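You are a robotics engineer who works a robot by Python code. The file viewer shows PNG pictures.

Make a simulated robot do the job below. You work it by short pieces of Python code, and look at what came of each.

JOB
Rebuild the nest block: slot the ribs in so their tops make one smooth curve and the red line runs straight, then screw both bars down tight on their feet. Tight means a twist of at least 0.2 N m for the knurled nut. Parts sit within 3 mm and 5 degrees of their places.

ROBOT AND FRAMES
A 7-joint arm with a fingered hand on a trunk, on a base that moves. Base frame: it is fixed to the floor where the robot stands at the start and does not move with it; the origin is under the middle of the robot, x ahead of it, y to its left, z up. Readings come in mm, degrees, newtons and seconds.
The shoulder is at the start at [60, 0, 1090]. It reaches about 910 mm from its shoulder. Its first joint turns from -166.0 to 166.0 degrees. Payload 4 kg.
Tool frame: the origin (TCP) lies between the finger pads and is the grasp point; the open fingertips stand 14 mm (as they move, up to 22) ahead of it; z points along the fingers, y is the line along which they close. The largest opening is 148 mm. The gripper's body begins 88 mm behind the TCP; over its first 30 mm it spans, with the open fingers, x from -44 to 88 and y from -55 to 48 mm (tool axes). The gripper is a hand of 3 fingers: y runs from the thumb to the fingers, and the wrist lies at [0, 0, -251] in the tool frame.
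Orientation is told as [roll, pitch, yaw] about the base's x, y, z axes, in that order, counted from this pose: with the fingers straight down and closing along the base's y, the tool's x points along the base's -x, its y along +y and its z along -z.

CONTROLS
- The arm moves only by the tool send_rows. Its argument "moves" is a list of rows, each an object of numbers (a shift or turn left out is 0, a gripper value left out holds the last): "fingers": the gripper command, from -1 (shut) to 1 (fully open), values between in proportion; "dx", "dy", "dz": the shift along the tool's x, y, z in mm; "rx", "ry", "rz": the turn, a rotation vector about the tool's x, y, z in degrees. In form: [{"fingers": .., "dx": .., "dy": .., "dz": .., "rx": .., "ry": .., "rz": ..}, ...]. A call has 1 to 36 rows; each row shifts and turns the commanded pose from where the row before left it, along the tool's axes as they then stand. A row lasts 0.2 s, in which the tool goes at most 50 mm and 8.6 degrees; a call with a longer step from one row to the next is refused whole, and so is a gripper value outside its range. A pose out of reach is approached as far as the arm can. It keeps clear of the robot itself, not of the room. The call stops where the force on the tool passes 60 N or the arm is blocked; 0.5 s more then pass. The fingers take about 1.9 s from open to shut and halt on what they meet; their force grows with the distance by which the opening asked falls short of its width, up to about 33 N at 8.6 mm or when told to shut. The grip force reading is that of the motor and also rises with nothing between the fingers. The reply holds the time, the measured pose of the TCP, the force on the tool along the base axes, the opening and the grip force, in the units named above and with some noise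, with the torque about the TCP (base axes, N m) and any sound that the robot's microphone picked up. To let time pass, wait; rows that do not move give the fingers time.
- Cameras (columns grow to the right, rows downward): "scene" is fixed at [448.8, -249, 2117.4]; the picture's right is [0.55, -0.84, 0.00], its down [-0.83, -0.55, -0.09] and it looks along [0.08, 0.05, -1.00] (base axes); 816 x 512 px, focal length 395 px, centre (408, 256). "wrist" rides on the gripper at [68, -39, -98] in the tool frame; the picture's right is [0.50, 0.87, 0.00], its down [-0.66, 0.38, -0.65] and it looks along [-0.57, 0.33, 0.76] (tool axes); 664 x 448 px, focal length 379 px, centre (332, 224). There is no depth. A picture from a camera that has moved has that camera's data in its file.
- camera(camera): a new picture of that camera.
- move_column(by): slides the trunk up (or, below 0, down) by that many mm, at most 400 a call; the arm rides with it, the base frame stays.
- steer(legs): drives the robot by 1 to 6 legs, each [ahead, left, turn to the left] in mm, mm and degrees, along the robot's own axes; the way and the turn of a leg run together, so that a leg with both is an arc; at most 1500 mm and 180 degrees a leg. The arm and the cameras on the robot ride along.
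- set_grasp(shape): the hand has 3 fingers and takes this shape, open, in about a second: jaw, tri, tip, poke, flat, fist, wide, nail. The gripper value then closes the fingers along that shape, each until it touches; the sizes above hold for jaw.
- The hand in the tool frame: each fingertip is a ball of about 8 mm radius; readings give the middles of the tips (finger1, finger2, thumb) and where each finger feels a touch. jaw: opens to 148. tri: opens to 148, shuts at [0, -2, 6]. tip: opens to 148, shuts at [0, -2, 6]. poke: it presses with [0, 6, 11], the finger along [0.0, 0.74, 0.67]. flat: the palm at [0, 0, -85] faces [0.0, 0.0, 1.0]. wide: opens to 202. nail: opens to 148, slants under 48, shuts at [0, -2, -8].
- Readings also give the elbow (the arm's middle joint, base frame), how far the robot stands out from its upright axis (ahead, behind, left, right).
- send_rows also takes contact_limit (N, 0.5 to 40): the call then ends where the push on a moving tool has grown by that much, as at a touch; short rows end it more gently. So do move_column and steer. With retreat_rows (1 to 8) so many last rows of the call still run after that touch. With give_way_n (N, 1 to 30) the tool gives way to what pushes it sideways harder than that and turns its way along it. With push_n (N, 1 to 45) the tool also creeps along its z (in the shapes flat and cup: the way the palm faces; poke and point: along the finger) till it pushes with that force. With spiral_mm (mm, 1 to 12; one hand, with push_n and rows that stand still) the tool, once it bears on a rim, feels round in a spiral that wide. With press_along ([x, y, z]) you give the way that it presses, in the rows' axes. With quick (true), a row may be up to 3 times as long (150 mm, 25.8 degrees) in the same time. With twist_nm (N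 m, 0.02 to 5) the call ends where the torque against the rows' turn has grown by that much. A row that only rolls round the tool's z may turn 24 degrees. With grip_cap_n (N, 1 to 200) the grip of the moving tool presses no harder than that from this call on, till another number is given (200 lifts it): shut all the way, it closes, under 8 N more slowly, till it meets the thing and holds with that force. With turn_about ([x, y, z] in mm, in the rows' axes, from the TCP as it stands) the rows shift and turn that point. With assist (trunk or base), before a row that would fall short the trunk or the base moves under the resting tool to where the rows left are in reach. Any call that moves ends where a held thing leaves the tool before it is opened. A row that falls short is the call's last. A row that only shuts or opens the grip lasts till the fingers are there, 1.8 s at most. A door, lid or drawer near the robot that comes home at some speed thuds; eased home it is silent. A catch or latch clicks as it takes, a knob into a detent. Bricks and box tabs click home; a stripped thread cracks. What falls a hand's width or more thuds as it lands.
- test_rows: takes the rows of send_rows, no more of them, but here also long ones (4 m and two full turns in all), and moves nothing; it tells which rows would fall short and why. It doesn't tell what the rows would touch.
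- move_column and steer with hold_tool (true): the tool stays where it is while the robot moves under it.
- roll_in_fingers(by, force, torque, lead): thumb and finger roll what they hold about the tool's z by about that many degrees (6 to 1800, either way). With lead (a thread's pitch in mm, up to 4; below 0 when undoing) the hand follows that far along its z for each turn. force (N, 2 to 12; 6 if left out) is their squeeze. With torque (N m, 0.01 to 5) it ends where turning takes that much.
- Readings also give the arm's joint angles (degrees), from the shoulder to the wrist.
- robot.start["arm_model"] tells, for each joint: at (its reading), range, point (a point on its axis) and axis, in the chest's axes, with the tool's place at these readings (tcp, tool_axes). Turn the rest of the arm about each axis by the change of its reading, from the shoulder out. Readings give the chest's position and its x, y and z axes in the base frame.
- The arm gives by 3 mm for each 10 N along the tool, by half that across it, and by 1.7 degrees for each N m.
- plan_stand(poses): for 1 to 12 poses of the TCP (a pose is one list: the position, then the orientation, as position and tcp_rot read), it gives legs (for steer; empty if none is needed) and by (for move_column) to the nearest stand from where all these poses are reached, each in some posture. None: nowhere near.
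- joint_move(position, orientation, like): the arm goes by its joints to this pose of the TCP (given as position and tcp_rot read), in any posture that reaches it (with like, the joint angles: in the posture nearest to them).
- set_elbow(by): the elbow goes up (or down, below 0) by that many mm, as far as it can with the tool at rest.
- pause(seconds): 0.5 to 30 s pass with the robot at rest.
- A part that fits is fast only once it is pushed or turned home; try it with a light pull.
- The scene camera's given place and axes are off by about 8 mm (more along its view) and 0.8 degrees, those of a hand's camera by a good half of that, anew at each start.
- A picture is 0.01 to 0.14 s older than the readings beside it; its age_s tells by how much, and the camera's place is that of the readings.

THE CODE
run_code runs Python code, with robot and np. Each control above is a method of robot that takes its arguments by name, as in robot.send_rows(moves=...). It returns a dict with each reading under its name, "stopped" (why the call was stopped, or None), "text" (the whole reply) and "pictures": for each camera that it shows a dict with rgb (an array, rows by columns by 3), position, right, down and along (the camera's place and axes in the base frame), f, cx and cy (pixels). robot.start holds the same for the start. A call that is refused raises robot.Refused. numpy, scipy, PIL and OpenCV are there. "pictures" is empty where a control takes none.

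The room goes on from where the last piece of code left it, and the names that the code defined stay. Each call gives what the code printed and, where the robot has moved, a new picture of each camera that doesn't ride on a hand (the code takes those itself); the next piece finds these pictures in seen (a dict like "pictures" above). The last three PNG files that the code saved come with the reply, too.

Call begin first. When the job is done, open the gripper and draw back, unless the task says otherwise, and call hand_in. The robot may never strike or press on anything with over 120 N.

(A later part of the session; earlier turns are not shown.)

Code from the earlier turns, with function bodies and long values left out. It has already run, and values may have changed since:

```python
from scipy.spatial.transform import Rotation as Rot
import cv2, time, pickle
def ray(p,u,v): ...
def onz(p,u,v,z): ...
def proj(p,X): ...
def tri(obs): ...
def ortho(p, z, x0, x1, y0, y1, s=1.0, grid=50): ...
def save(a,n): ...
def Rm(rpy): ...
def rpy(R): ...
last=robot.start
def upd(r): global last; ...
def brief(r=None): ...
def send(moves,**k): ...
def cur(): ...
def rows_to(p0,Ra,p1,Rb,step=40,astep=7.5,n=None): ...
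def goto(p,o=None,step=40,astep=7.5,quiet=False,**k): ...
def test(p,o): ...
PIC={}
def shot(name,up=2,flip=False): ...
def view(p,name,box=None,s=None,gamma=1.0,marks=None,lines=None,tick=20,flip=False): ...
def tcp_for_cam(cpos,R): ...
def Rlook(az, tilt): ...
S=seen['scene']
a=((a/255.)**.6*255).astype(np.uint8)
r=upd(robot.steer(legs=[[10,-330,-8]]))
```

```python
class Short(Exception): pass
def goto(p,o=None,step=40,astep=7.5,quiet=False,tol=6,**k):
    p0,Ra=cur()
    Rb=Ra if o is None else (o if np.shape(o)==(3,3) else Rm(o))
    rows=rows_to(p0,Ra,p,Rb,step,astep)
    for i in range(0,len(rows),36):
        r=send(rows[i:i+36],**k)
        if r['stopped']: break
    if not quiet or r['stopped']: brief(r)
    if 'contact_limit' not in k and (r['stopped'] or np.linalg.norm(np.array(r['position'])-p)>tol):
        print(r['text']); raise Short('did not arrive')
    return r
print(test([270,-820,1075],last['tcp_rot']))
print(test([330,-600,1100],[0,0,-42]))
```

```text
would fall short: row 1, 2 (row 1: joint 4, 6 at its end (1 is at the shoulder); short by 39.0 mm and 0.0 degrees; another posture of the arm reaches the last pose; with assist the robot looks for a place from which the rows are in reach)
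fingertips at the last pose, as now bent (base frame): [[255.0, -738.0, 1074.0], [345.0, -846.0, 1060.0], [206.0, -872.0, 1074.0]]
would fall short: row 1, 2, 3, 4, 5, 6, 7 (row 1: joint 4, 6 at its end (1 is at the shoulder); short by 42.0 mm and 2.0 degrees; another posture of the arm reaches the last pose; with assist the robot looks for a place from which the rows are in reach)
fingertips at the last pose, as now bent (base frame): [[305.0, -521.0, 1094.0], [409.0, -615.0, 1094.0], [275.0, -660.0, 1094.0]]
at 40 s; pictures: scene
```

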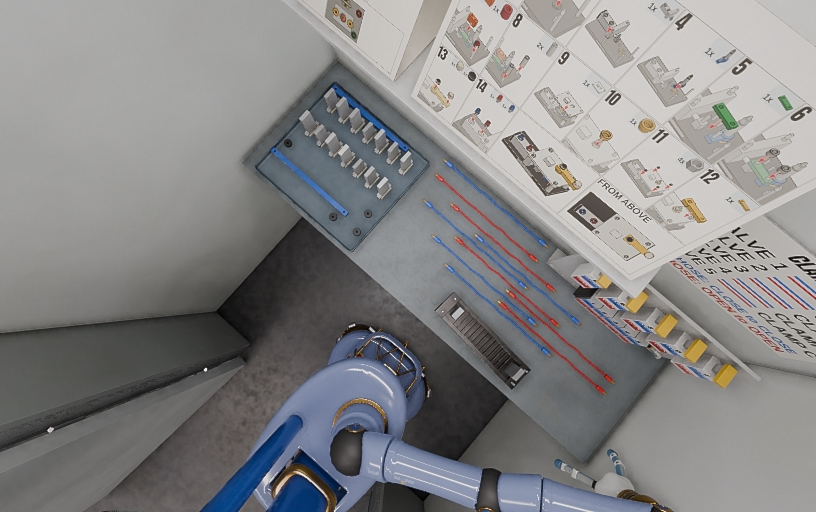

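```python
AM=robot.start['arm_model']
def fk(q,r=None):
    r=r or last
    pts=np.array(AM['point'],float); ax=np.array(AM['axis'],float)
    tcp=np.array(AM['tcp'],float); TA=np.array(AM['tool_axes'],float).T
    for i in range(7):
        Q=Rot.from_rotvec(ax[i]/np.linalg.norm(ax[i])*(q[i]-AM['at'][i]),degrees=True).as_matrix()
        c=pts[i].copy()
        pts[i+1:]=(pts[i+1:]-c)@Q.T+c; ax[i+1:]=ax[i+1:]@Q.T
        tcp=Q@(tcp-c)+c; TA=Q@TA
    C=np.array(r['chest axes'],float); cp=np.array(r['chest position'])
    # chest axes as printed: columns?
    return C,cp,pts,tcp,TA
C,cp,pts,tcp,TA=fk(last['joint angles'])
print(C@tcp+cp, C.T@tcp+cp, last['position'])
```

```text
[ 446.8  -775.78 1061.54] [ 303.68 -888.27 1061.3 ] [302.9, -889.7, 1061.3]
at 40 s; pictures: none, as the robot has not moved
```

```python
def fkw(q,r=None):
    C,cp,pts,tcp,TA=fk(q,r)
    return pts@C+cp, C.T@tcp+cp, C.T@TA
q0=np.array(last['joint angles']); q1=np.array([25,35,-45,65,25,90,-120])
for s in np.linspace(0,1,6):
    pts,t,R=fkw(q0+(q1-q0)*s); print(t,rpy(R))
pts,t,R=fkw(q1)
```

```text
[ 303.68 -888.27 1061.3 ] [ -3.36   6.12 -50.26]
[ 314.51 -887.45 1092.8 ] [ -3.1    2.8  -51.09]
[ 321.02 -875.93 1115.84] [ -2.35   0.61 -50.95]
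[ 324.08 -854.49 1128.87] [ -1.26  -0.42 -49.7 ]
[ 324.45 -823.88 1131.54] [  0.05  -0.39 -47.15]
[ 322.41 -784.79 1124.63] [  1.52   0.54 -43.11]
at 40 s; pictures: none, as the robot has not moved
```

```python
r=upd(robot.joint_move(position=[322,-780,1124],orientation=[0,0,-43],like=[float(v) for v in q1])); print(r['text'])
goto([380,-520,1100],[0,0,-42]); print(last['joint angles'])
```

```text
t: 42.2
position: [322.3, -780.2, 1124.9]
tcp_rot: [0.2, -0.1, -43.1]
force: [-0.1, -0.6, 0.3]
torque: [0.01, 0.03, -0.04]
opening: 147.9
gripper_force: 0.0
shape: jaw
fingertips: [[70.6, 40.7, 5.4], [-69.7, 41.3, 6.9], [0.9, -82.1, 6.4]]
joint angles: [22.5, 33.4, -45.8, 68.0, 23.5, 87.5, -119.4]
elbow: [208.4, -475.9, 1356.1]
trunk travel left (down, up): [-523.0, 67.0]
robot x, y, heading: [-14.6, -339.5, -8.4]
stands out: [487.0, 299.0, 310.0, 468.0]
chest position: [-13.5, -337.8, 1088.1]
chest axes: [[0.9897, -0.1432, -0.0002], [0.1432, 0.9897, 0.0], [0.0002, -0.0001, 1.0]]
t 44.3 pos [374.9, -518.5, 1100.2] rot [-0.1, 0.0, -41.9] F [-0.3, 0.3, 0.0] T [-0.02, 0.0, -0.01] open 147.9 gf 0.0 stop None
[-17.9, 3.9, -38.9, 106.1, 2.4, 71.0, -78.1]
at 44 s; pictures: scene
```

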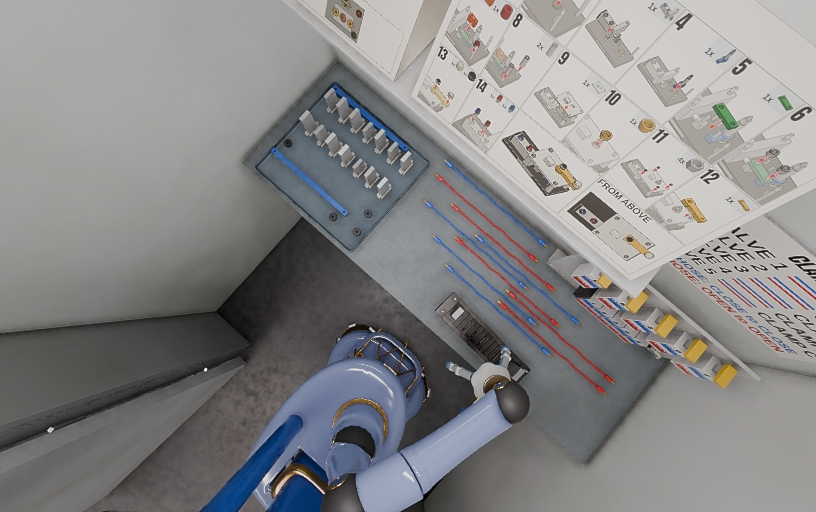

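```python
def safe_goto(P,R,**k):
    t=test(P,R)
    if not t.startswith('every'): 
        print(t); raise Short('unreachable')
    return goto(P,R,**k)
def look(name,target,az,tilt,dist,show=False,go=True):
    R=Rlook(az,tilt)
    al=R@np.array([-0.566,0.327,0.757])
    c=np.array(target,float)-al*dist
    P=tcp_for_cam(c,R)
    tips=np.array([[71,41,14],[-71,41,14],[0,-82,14]])@R.T+P
    print(name,'tcp',P,'low tip',tips[:,2].min())
    if go:
        safe_goto(P,R,quiet=True); robot.pause(seconds=0.5); upd(robot.pause(seconds=0.5)); shot(name)
BC=np.array([455,-530,880.])
look('b3',BC+[30,0,0],-12,20,300)
look('b4',BC+[0,30,0],-50,30,300)
look('b5',BC+[0,-30,0],30,30,300)
for n in ['b3','b4','b5']: view(n,'v'+n,gamma=.7)
```

```text
b3 tcp [ 422.15 -516.93 1042.49] low tip 1000.2841281985651
b4 tcp [ 396.01 -430.14 1028.87] low tip 999.7551943975462
b5 tcp [ 375.96 -605.96 1028.87] low tip 999.7551943975462
at 53 s; pictures: scene, vb3.png, vb4.png, vb5.png
```

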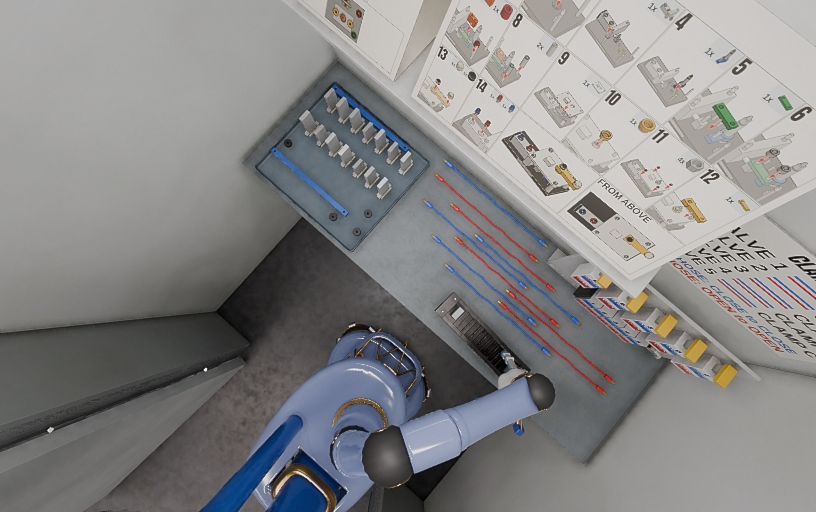

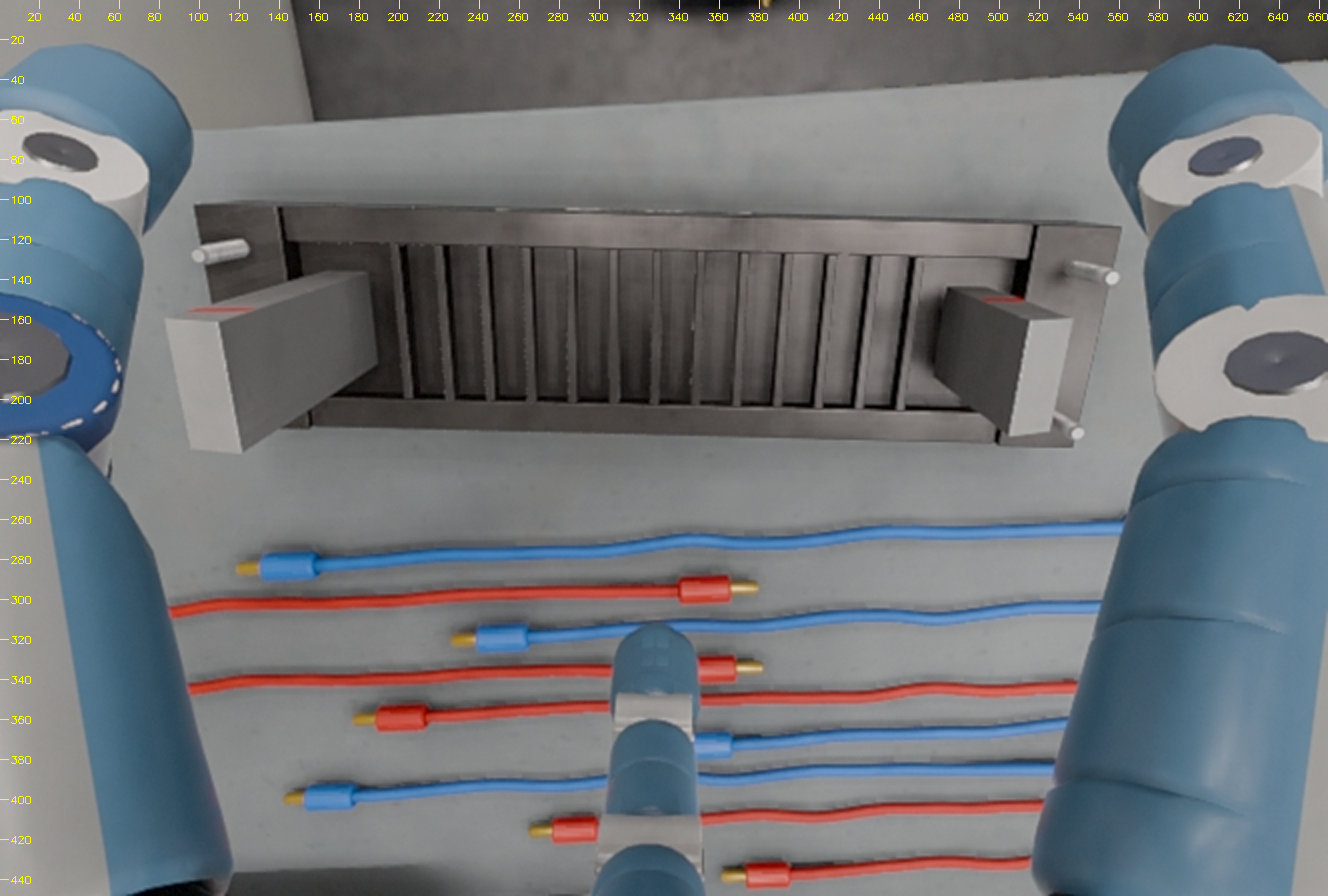

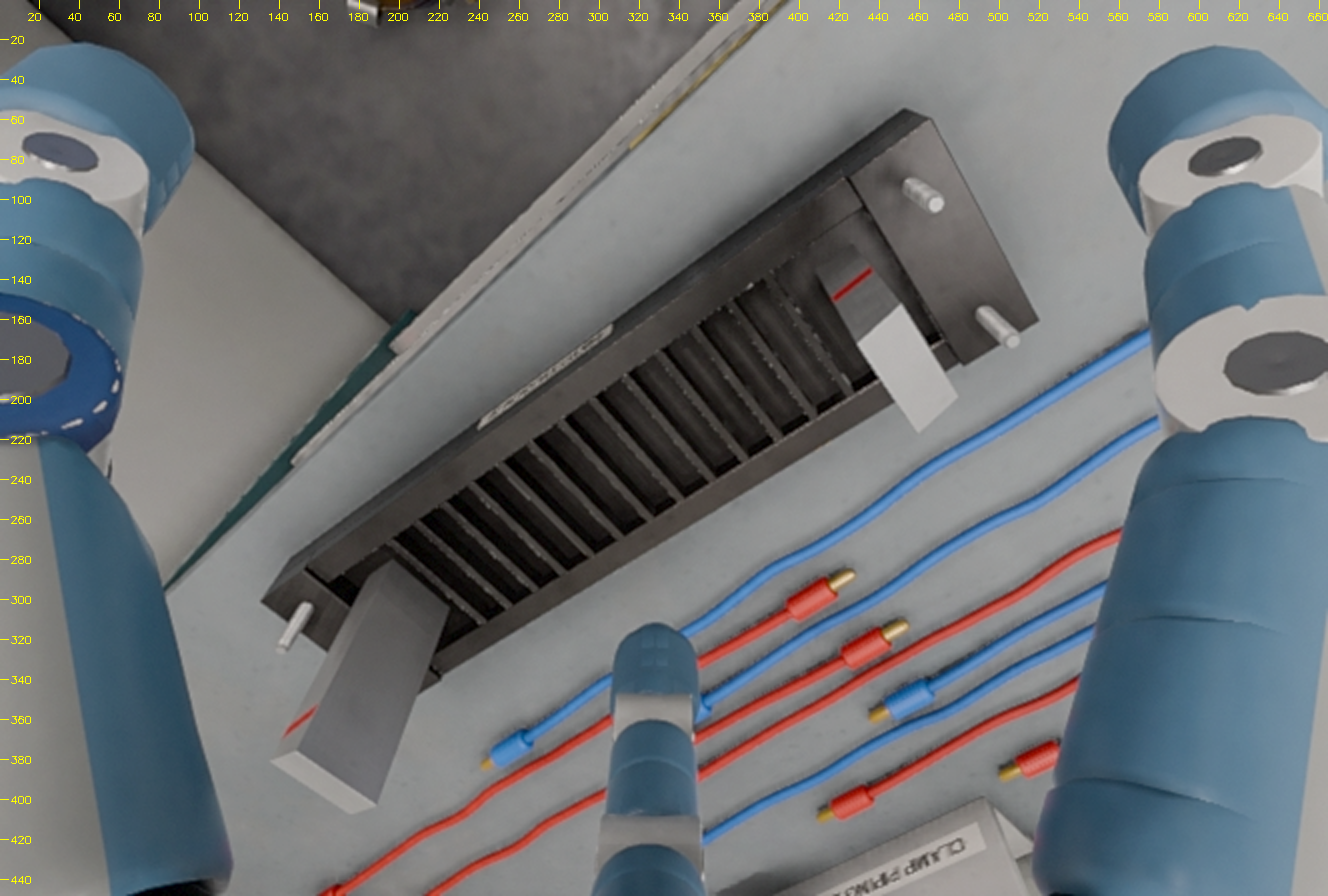

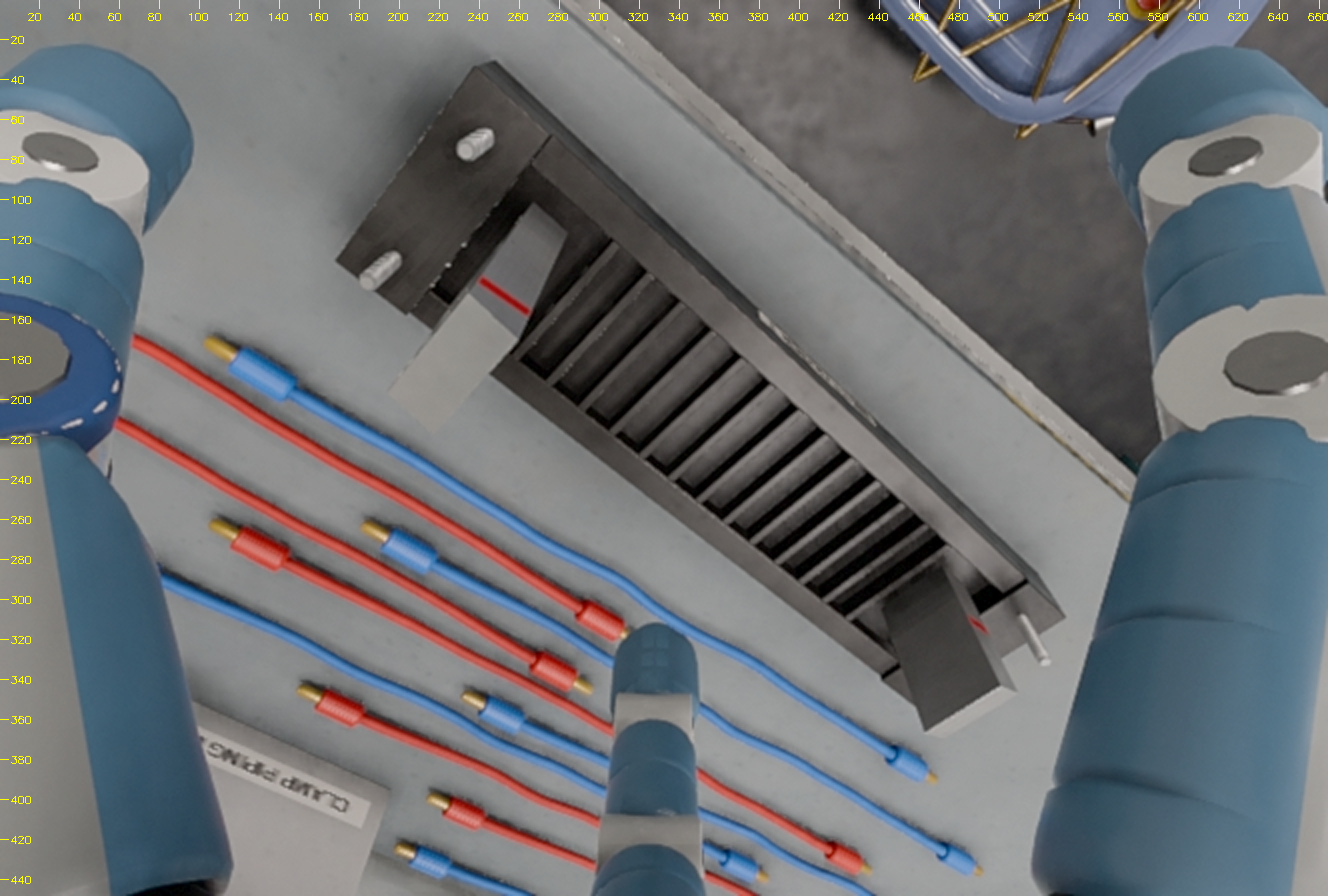

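```python
from scipy.optimize import least_squares
# display coords (x2)
OBS={
'sRF':{'b1':(231,212),'b2':(215,249),'b3':(198,256),'b4':(282,650),'b5':(465,151)},
'sLF':{'b1':(1032,228),'b2':(1057,268),'b3':(1112,277),'b4':(936,204),'b5':(1045,661)},
'sLB':{'b1':(989,348),'b2':(1014,398),'b3':(1077,433),'b4':(1012,341)},
'cRF':{'b1':(211,147),'b2':(201,187),'b3':(195,205),'b4':(261,601),'b5':(476,66)},
'cLF':{'b1':(1056,164),'b2':(1076,205),'b3':(1120,227),'b4':(931,118),'b5':(1065,615)},
'cLB':{'b3':(1073,446),'b4':(1039,320)},
'tR1':{'b1':(236,319),'b2':(207,349),'b3':(165,318),'b4':(270,760),'b5':(468,294)},
'tR2':{'b1':(280,323),'b2':(254,353),'b3':(217,320),'b4':(296,751),'b5':(519,339)},
'tR3':{'b1':(311,413),'b2':(286,454),'b3':(242,452),'b4':(378,804),'b5':(433,432)},
'tR4':{'b1':(270,407),'b2':(241,449),'b3':(191,449),'b4':(354,814),'b5':(387,389)},
'tL1':{'b1':(945,289),'b2':(970,326),'b3':(1031,319),'b4':(858,343),'b5':(1001,686)},
'tL2':{'b1':(982,283),'b2':(1009,320),'b3':(1072,318),'b4':(900,304),'b5':(1017,689)},
'tL3':{'b1':(957,366),'b2':(983,412),'b3':(1050,431),'b4':(957,397)},
'tL4':{'b1':(922,372),'b2':(947,419),'b3':(1009,435),'b4':(918,433),'b5':(925,731)},
'plugA':{'b1':(334,427),'b2':(319,487),'b3':(287,567),'b4':(511,748),'b5':(262,375)},
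'plugB':{'b1':(682,442),'b2':(686,505),'b3':(705,590),'b4':(811,597),'b5':(601,620)},
'plugC':{'b1':(517,477),'b2':(511,544),'b3':(502,638),'b5':(409,549)},
'plugD':{'b1':(440,533),'b2':(429,604),'b3':(401,718),'b5':(260,547)},
'plugE':{'b1':(687,498),'b2':(693,567),'b4':(866,647),'b5':(553,670)},
'plugF':{'b1':(582,605),'b2':(580,686),'b3':(575,830),'b4':(852,802),'b5':(339,707)},
}
CAL=np.zeros(6)
def corr(p,c=None,e=None):
    c=CAL if c is None else c
    M=np.array([p['right'],p['down'],p['along']],float).T
    pos=np.array(p['position'],float)+M@c[:3]
    M2=M@Rot.from_rotvec(c[3:6],degrees=True).as_matrix()
    if e is not None:
        pos=pos+e[:3]; M2=Rot.from_rotvec(e[3:],degrees=True).as_matrix()@M2
    q=dict(p); q.update(position=pos,right=M2[:,0],down=M2[:,1],along=M2[:,2]); return q
def bundle(OBS,sc=0.5,sp=0.4,sa=0.08,fixcal=False):
    names=list(OBS); ims=sorted({i for o in OBS.values() for i in o})
    X0=[tri([(corr(PIC[i]),u*sc,v*sc) for i,(u,v) in OBS[n].items()])[0] for n in names]
    def res(x):
        c=x[:6]; E=x[6:6+6*len(ims)].reshape(-1,6); X=x[6+6*len(ims):].reshape(-1,3)
        cams={i:corr(PIC[i],c,E[k]) for k,i in enumerate(ims)}
        r=[(proj(cams[i],X[j])-np.array(uv)*sc)/0.5 for j,n in enumerate(names) for i,uv in OBS[n].items()]
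        pri=(c-CAL)*1e3 if fixcal else c/np.array([5,5,5,.5,.5,.5])
        return np.concatenate([np.ravel(r),pri,(E/np.array([sp]*3+[sa]*3)).ravel()])
    s=least_squares(res,np.concatenate([CAL,np.zeros(6*len(ims)),np.ravel(X0)]),loss='soft_l1',f_scale=2)
    x=s.x; X=dict(zip(names,x[6+6*len(ims):].reshape(-1,3)))
    n=sum(len(o) for o in OBS.values())
    sd=np.sqrt(np.diag(np.linalg.inv(s.jac.T@s.jac)))
    print('rms px',np.sqrt(np.mean(s.fun[:2*n]**2))*.5,'cal',x[:6],'sd',sd[:6])
    print(dict(zip(ims,np.round(x[6:6+6*len(ims)].reshape(-1,6),2).tolist())))
    return x[:6],X
c,X=bundle(OBS)
for n in X: print(n,X[n])
for a,b in [('sRF','sLF'),('sLF','sLB'),('cRF','cLF'),('cLF','cLB'),('tR1','tR2'),('tR2','tR3'),('tR1','tR4'),('tL1','tL2'),('tL2','tL3')]: print(a,b,np.linalg.norm((X[a]-X[b])[:2]))
```

```text
rms px 0.2748441458651547 cal [ 2.56  3.13 -0.87 -0.07 -0.27 -0.07] sd [1.16 1.02 2.18 0.13 0.18 0.27]
{'b1': [-0.08, -0.75, -0.04, -0.05, 0.03, -0.06], 'b2': [0.03, 0.5, 0.0, 0.03, 0.03, 0.05], 'b3': [0.09, 0.28, -0.52, 0.1, 0.01, 0.03], 'b4': [-0.03, -0.03, 0.31, -0.05, -0.04, -0.05], 'b5': [-0.01, -0.11, 0.19, -0.03, -0.04, 0.0]}
sRF [ 386.39 -663.83  908.83]
sLF [ 454.65 -371.1   909.04]
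sLB [ 507.39 -383.46  908.6 ]
cRF [ 368.96 -674.23  882.11]
cLF [ 444.04 -353.33  881.16]
cLB [ 524.61 -372.38  882.53]
tR1 [ 400.61 -641.98  968.78]
tR2 [ 403.65 -626.75  972.1 ]
tR3 [ 439.02 -635.53  971.15]
tR4 [ 435.78 -650.85  968.02]
tL1 [ 454.32 -411.68  941.25]
tL2 [ 458.21 -396.83  934.34]
tL3 [ 492.42 -405.11  936.16]
tL4 [ 489.2  -419.63  941.17]
plugA [ 522.34 -711.16  859.6 ]
plugB [ 572.69 -527.85  858.77]
plugC [ 579.62 -626.82  858.15]
plugD [ 614.55 -688.86  857.74]
plugE [ 617.18 -533.21  858.  ]
plugF [ 701.97 -622.25  858.17]
sRF sLF 300.5845318144957
sLF sLB 54.176013416953566
cRF cLF 329.5670338730399
cLF cLB 82.79469890358419
tR1 tR2 15.528400460531943
tR2 tR3 36.4421102965082
tR1 tR4 36.26959942679507
tL1 tL2 15.352210971886235
tL2 tL3 35.20497715449802
at 53 s; pictures: none, as the robot has not moved
```

```python
CAL=c.copy()
def cp_(n): return corr(PIC[n])
U=(X['sLF']-X['sRF']); U[2]=0; U/=np.linalg.norm(U); Wd=np.array([U[1],-U[0],0]); Z=np.array([0,0,1.])
BO=(X['sRF']+X['sLB'])/2; BO[2]=0
print(U,Wd,BO)
def B(u,w,z): return BO+U*u+Wd*w+Z*z
def toB(P): P=np.array(P)-BO; return np.array([P@U,P@Wd,P[2]])
for n in X: print(n,toB(X[n]))
look('b6',B(10,15,875),-13,25,190,go=False)
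look('b7',B(20,0,875),-13,45,180,go=False)
```

```text
[0.23 0.97 0.  ] [ 0.97 -0.23  0.  ] [ 446.89 -523.64    0.  ]
sRF [-150.26  -27.09  908.83]
sLF [150.32 -27.09 909.04]
sLB [150.26  27.09 908.6 ]
cRF [-164.35  -41.71  882.11]
cLF [165.22 -41.45 881.16]
cLB [164.96  41.34 882.53]
tR1 [-125.76  -18.2   968.78]
tR2 [-110.23  -18.7   972.1 ]
tR3 [-110.75   17.74  971.15]
tR4 [-126.41   18.06  968.02]
tL1 [110.72 -18.18 941.25]
tL2 [126.07 -17.78 934.34]
tL3 [125.77  17.43 936.16]
tL4 [110.91  17.58 941.17]
plugA [-165.49  116.05  859.6 ]
plugB [ 24.47 123.46 858.77]
plugC [-70.34 152.68 858.15]
plugD [-122.83  200.79  857.74]
plugE [ 29.35 168.01 858.  ]
plugF [-38.11 270.81 858.17]
b6 tcp [ 432.92 -510.46  931.57] low tip 895.7762560482611
b7 tcp [ 410.48 -494.98  910.28] low tip 893.3159502403072
at 53 s; pictures: none, as the robot has not moved
```

```python
safe_goto(B(0,-20,1060),Rlook(-13,25))
look('b6',B(0,15,875),-13,25,205)
look('b7',B(0,15,875),-13,48,195)
view('b6','a',box=(100,100,560,300),gamma=.55)
view('b7','b',box=(100,100,560,300),gamma=.55)
```

```text
t 54.4 pos [426.9, -518.8, 1061.5] rot [-8.0, 13.6, -43.8] F [-0.2, -0.2, -0.4] T [-0.01, -0.03, -0.02] open 147.9 gf 0.0 stop None
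b6 tcp [ 424.47 -518.77  945.17] low tip 909.371964347074
b7 tcp [ 407.94 -514.95  918.07] low tip 899.044649197197
at 59 s; pictures: scene, b7.png, a.png, b.png
```

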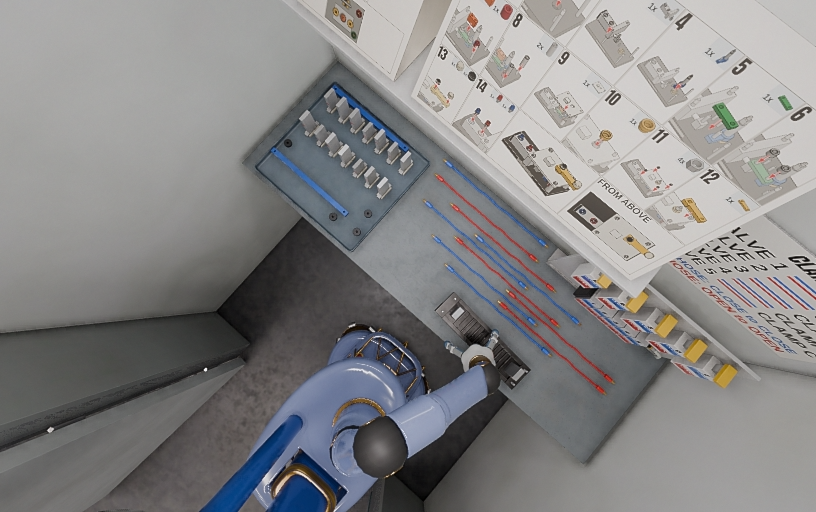

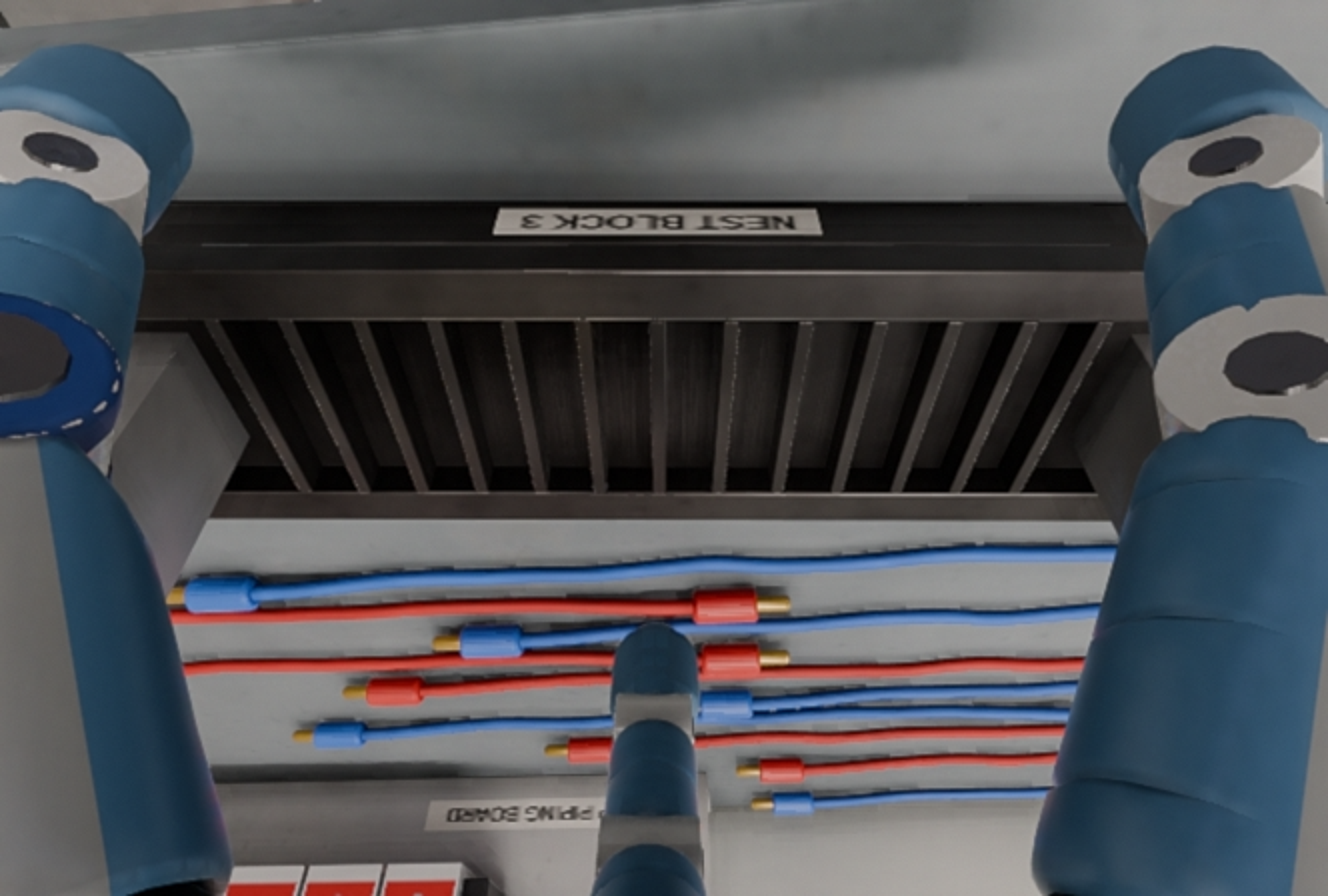

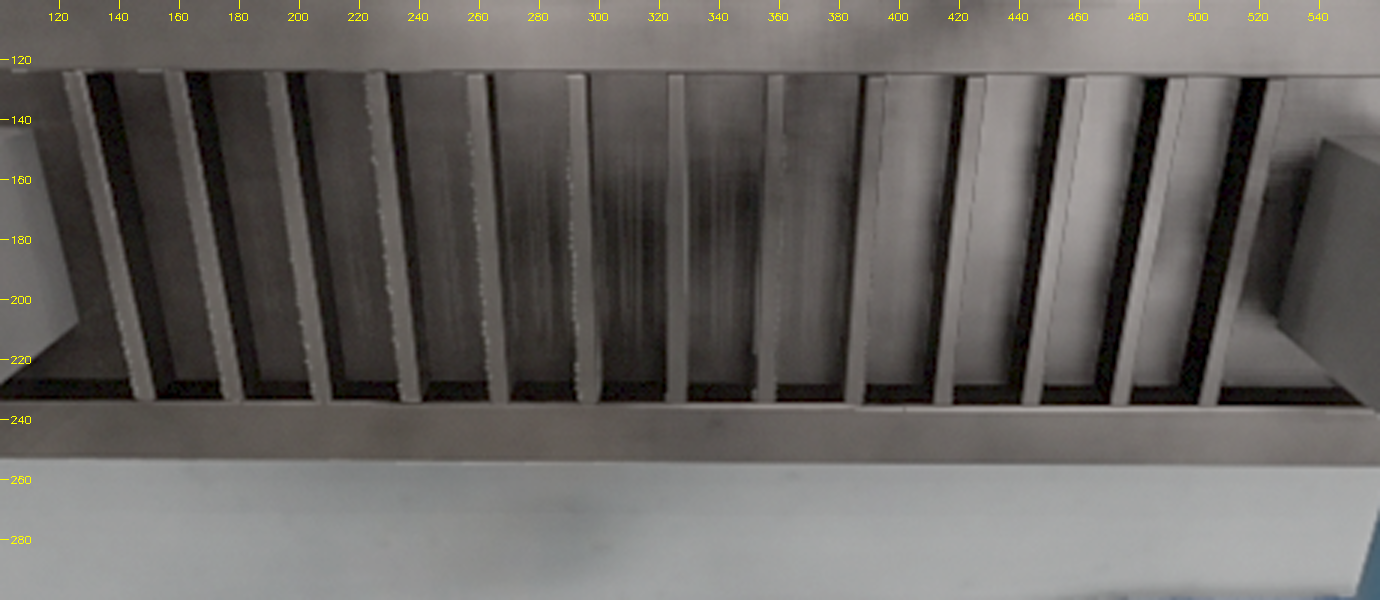

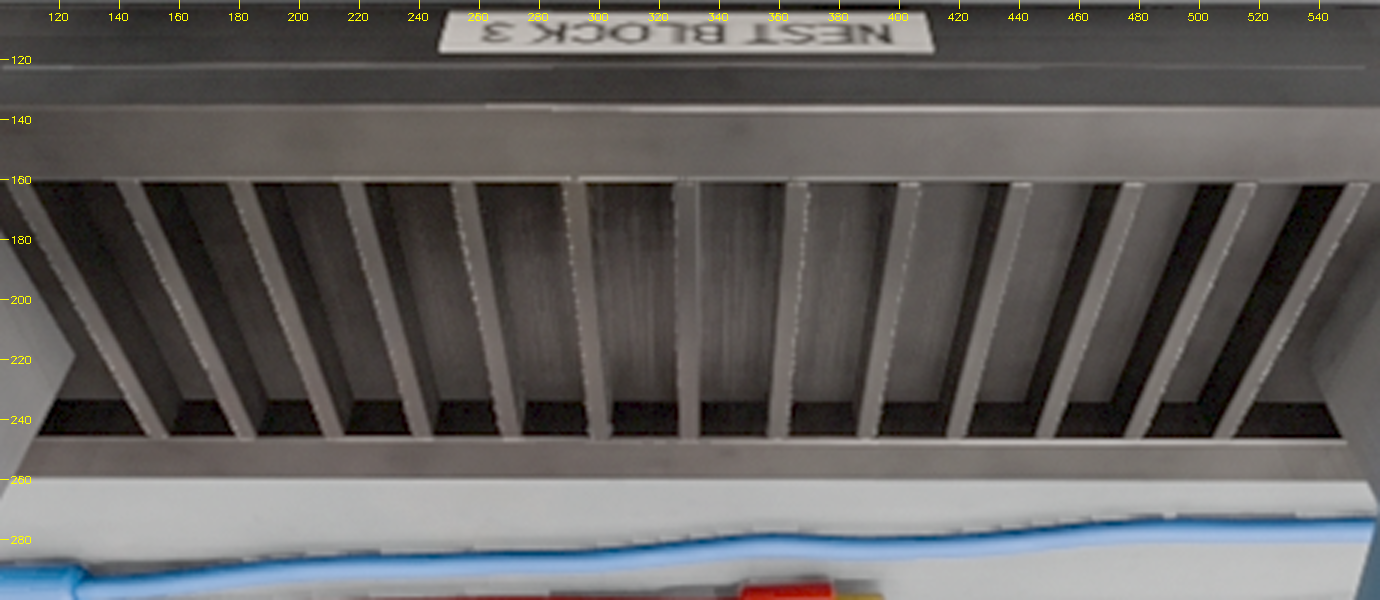

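```python
def d3(x,y): return (100+x/3,100+y/3)
p6,p7=cp_('b6'),cp_('b7')
pts={'div0 front':((76,72),(19,181)),'div0 back':((145,401),(160,436)),
'div6 front':((676,75),(686,181)),'div6 back':((676,404),(689,438)),
'div12 front':((1277,78),(1360,184)),'div12 back':((1208,405),(1222,438)),
'div0 floor':((174,380),(183,400)),'div12 floor':((1182,385),(1199,402))}
for n,(a,b) in pts.items():
    P,e=tri([(p6,*d3(*a)),(p7,*d3(*b))]); print(n,toB(P),e)
def orthoB(p,z,u0,u1,w0,w1,s=5,gamma=.6,grid=10):
    H=int((w1-w0)*s);W=int((u1-u0)*s)
    ws=w1-(np.arange(H)+.5)/s; us=u1-(np.arange(W)+.5)/s
    P=BO+U*us[None,:,None]+Wd*ws[:,None,None]+Z*z
    uv=proj(p,P).astype(np.float32)
    o=cv2.remap(p['rgb'],uv[...,0]-.5,uv[...,1]-.5,cv2.INTER_CUBIC)
    o=((o/255.)**gamma*255).astype(np.uint8)
    if grid:
        for x in np.arange(np.ceil(w0/grid)*grid,w1,grid):
            v=int((w1-x)*s); cv2.line(o,(0,v),(10,v),(255,255,0),1); cv2.putText(o,str(int(x)),(12,v+4),0,.35,(255,255,0),1)
        for y in np.arange(np.ceil(u0/grid)*grid,u1,grid):
            u=int((u1-y)*s); cv2.line(o,(u,0),(u,10),(255,255,0),1); cv2.putText(o,str(int(y)),(u-10,22),0,.35,(255,255,0),1)
    return o
save(np.vstack([orthoB(p,880,-135,135,-50,50) for p in (p6,p7)]),'a.png')
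```

```text
div0 front [-94.11 -31.14 880.55] [array([-0.5, -0.1]), array([0.6, 0.1])]
div0 back [-94.69  26.98 880.38] [array([0.1, 0. ]), array([-0.1,  0.1])]
div6 front [  0.98 -31.2  880.64] [array([ 0.7, -0. ]), array([-0.8,  0.1])]
div6 back [  0.93  26.69 880.96] [array([ 0.7, -0. ]), array([-0.7,  0.1])]
div12 front [ 95.56 -31.78 882.08] [array([ 2.1, -0.5]), array([-2.4,  0.1])]
div12 back [ 96.27  26.08 881.25] [array([ 1.3, -0.1]), array([-1.3, -0.1])]
div0 floor [-93.09  26.9  871.81] [array([ 0.1, -0. ]), array([-0. ,  0.1])]
div12 floor [ 94.94  26.38 872.48] [array([ 1.1, -0.1]), array([-1.1, -0. ])]
at 59 s; pictures: a.png
```

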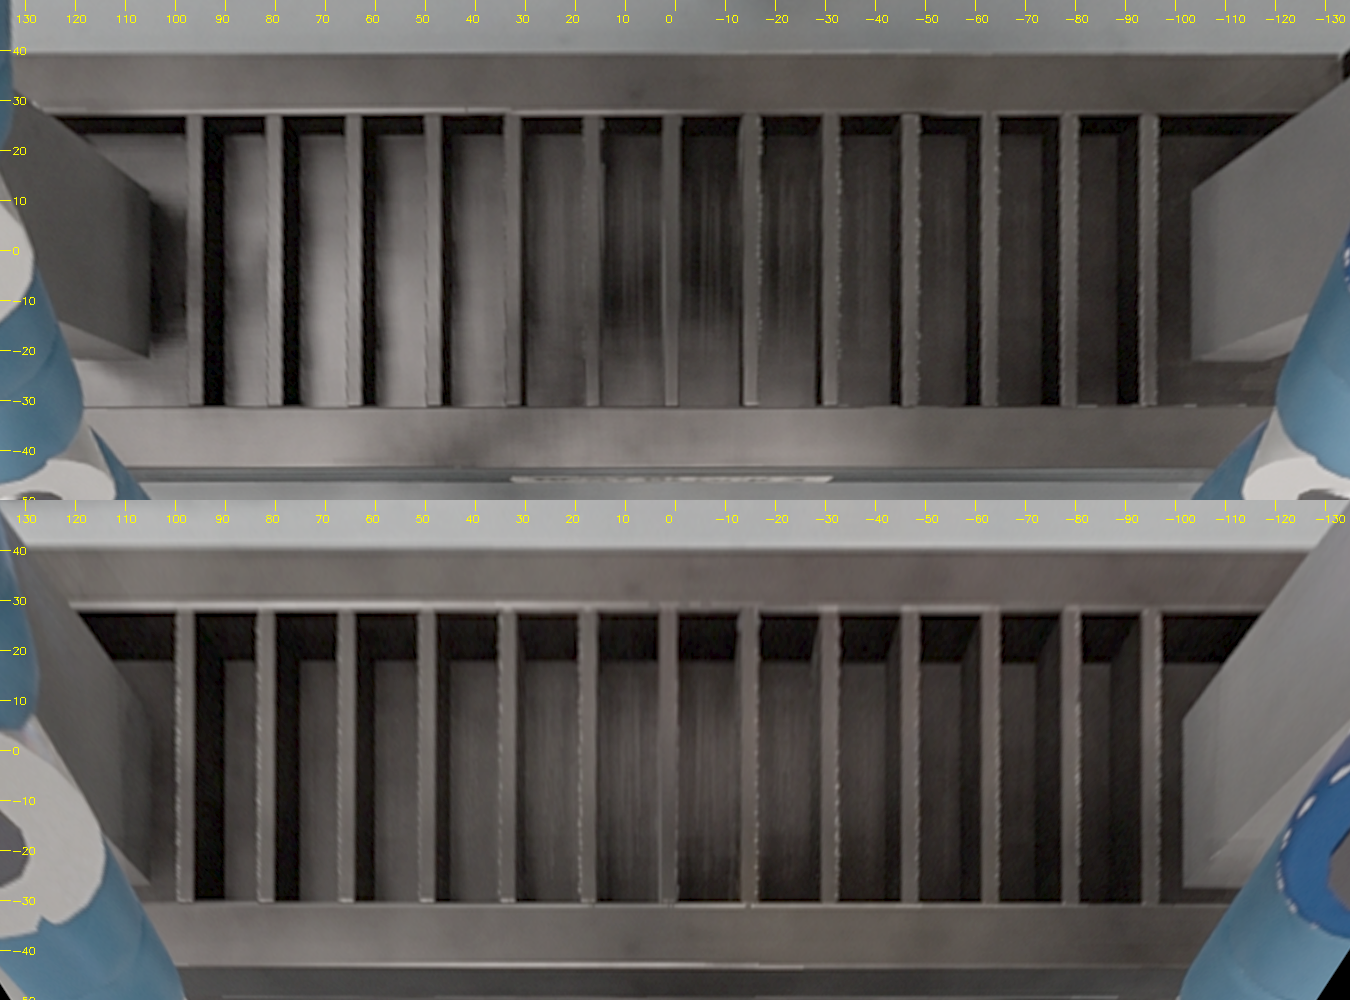

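```python
safe_goto(B(0,-40,1080),Rm([0,0,-42]))
safe_goto([400,-400,1130],Rm([0,0,-38]))
def drive_to(x,y,h):
    x0,y0,h0=last['robot x, y, heading']
    dh=h-h0; a=np.radians(h0+dh/2)
    d=np.array([x-x0,y-y0]); 
    leg=[float(d@[np.cos(a),np.sin(a)]),float(d@[-np.sin(a),np.cos(a)]),float(dh)]
    r=upd(robot.steer(legs=[leg])); print('base',r['robot x, y, heading'],r['stopped'],'cut' if 'cut short' in r['text'] else '', 'tcp',r['position'])
    if r['stopped'] or 'cut short' in r['text']: print(r['text']); raise Short('drive')
    return r
drive_to(60,0,-8)
shot('t0')
R=Rlook(-8,75); safe_goto(cur()[0]+[30,0,0],R); shot('t1')
view('t0','a',flip=True); view('t1','b',flip=True)
print(last['text'])
```

```text
t 60.2 pos [409.5, -518.5, 1078.9] rot [-0.1, -0.3, -42.0] F [-0.5, -0.6, 0.3] T [0.0, 0.0, 0.03] open 147.9 gf 0.0 stop None
t 61.4 pos [396.7, -398.4, 1132.4] rot [-0.1, 0.0, -38.3] F [0.2, 0.1, 0.3] T [-0.03, 0.02, -0.04] open 147.9 gf 0.1 stop None
base [59.5, 9.6, -7.4] None  tcp [471.5, -46.0, 1132.0]
t 65.6 pos [499.6, -43.9, 1134.1] rot [18.8, -29.0, -42.9] F [-0.4, 1.3, 0.1] T [0.02, -0.01, -0.04] open 147.9 gf 0.2 stop None
t: 65.6
position: [499.6, -43.9, 1134.1]
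tcp_rot: [18.8, -29.0, -42.9]
force: [-0.4, 1.3, 0.1]
torque: [0.02, -0.01, -0.04]
opening: 147.9
gripper_force: 0.2
shape: jaw
fingertips: [[70.6, 40.7, 5.4], [-69.7, 41.3, 6.9], [0.9, -82.1, 6.4]]
joint angles: [-31.3, -20.6, -23.3, 128.7, -20.0, 37.6, -40.3]
elbow: [44.4, -45.5, 1417.0]
joints allow a turn about the tool's z of: [250.0, -170.0]
trunk travel left (down, up): [-523.0, 67.0]
robot x, y, heading: [59.4, 9.3, -7.4]
stands out: [527.0, 310.0, 309.0, 273.0]
chest position: [59.0, 10.9, 1087.1]
chest axes: [[0.9915, -0.1302, -0.0001], [0.1302, 0.9915, -0.0001], [0.0001, 0.0001, 1.0]]
at 66 s; pictures: scene, t1.png, a.png, b.png
```

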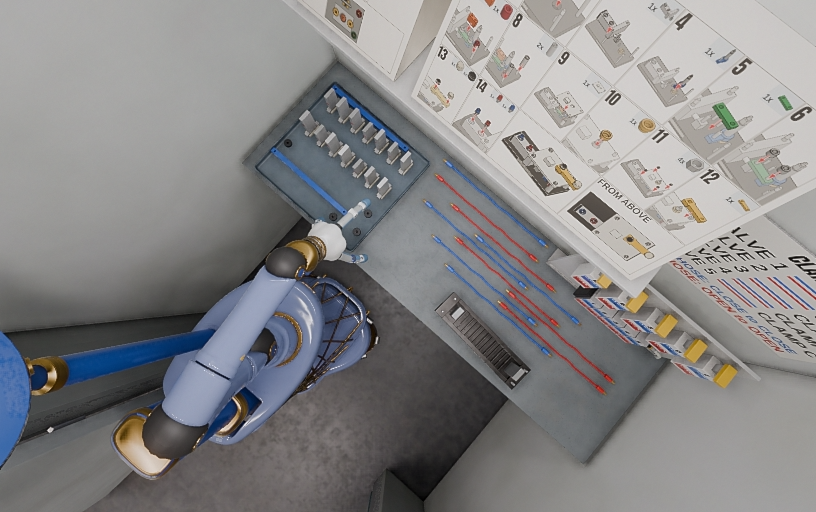

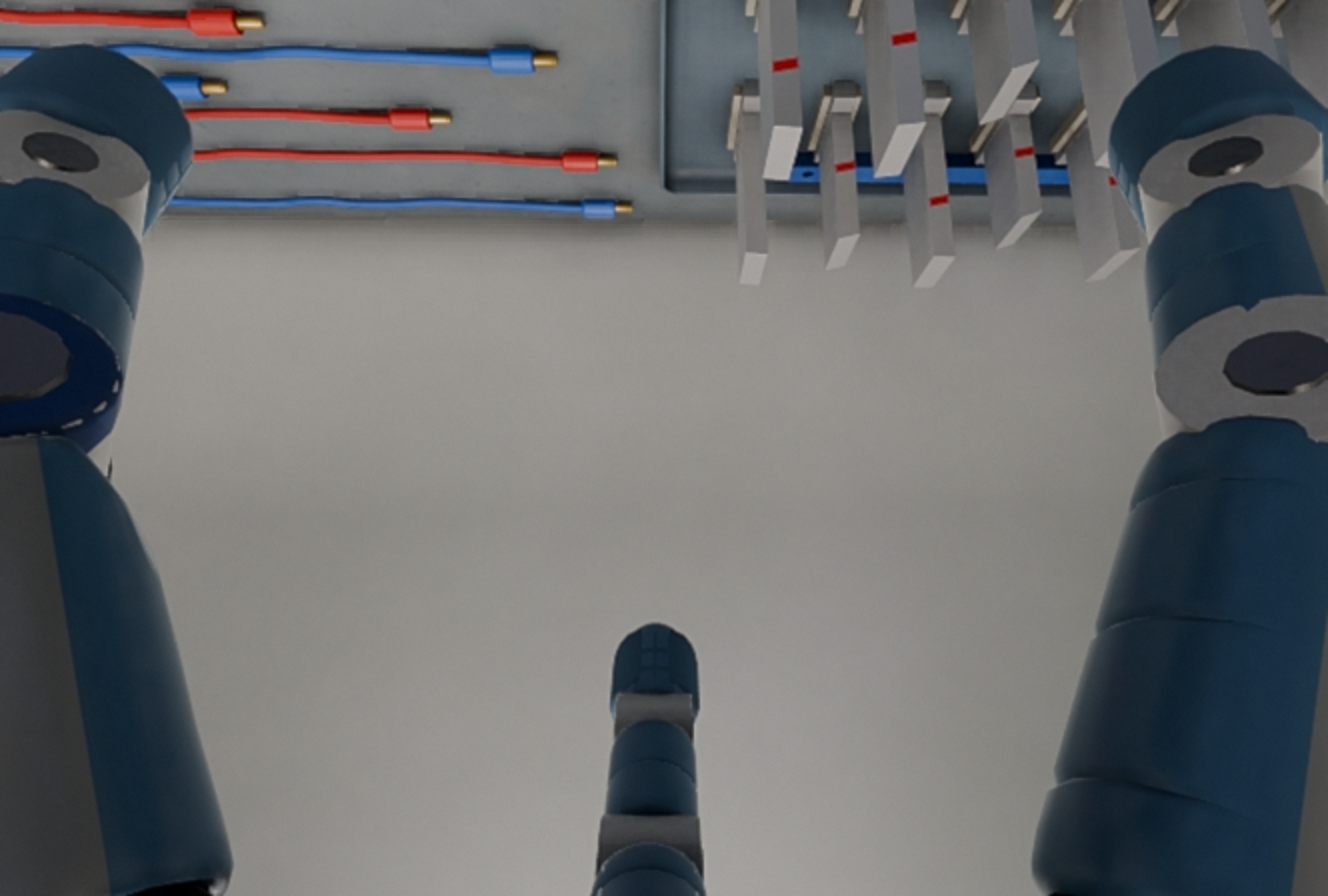

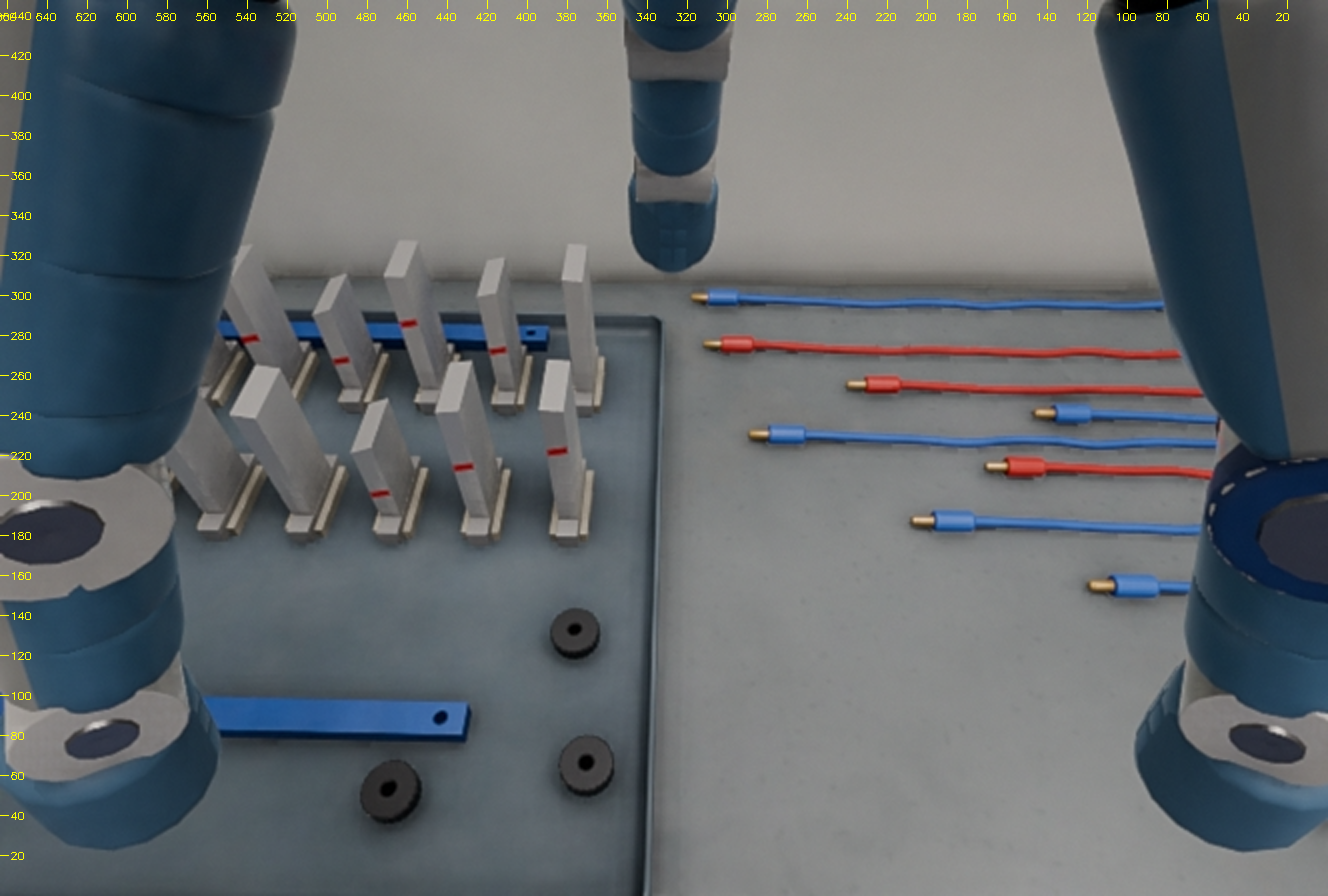

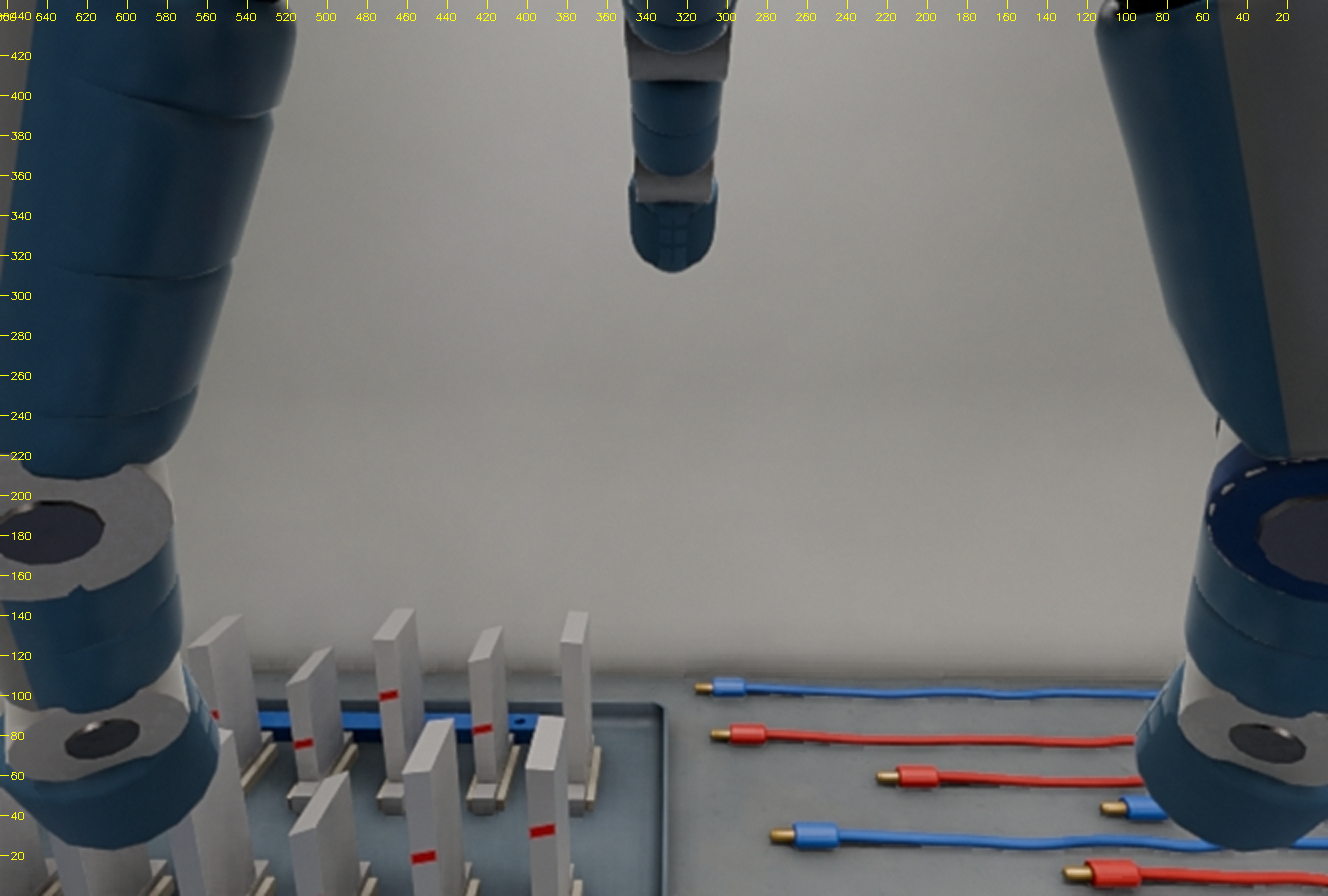

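```python
R=Rlook(-8,110); safe_goto(cur()[0]+[90,30,60],R); shot('t2')
view('t2','a',flip=True)
print(last['joint angles'],PIC['t2']['position'])
```

```text
t 67.6 pos [592.3, -15.1, 1190.7] rot [52.4, -54.3, -65.9] F [0.3, 1.0, 0.2] T [0.05, -0.02, 0.03] open 147.9 gf 0.0 stop None
[38.9, -20.7, 40.9, 136.9, -22.1, -11.2, -25.9] [ 475.1    1.3 1154.8]
at 68 s; pictures: scene, t2.png, a.png
```

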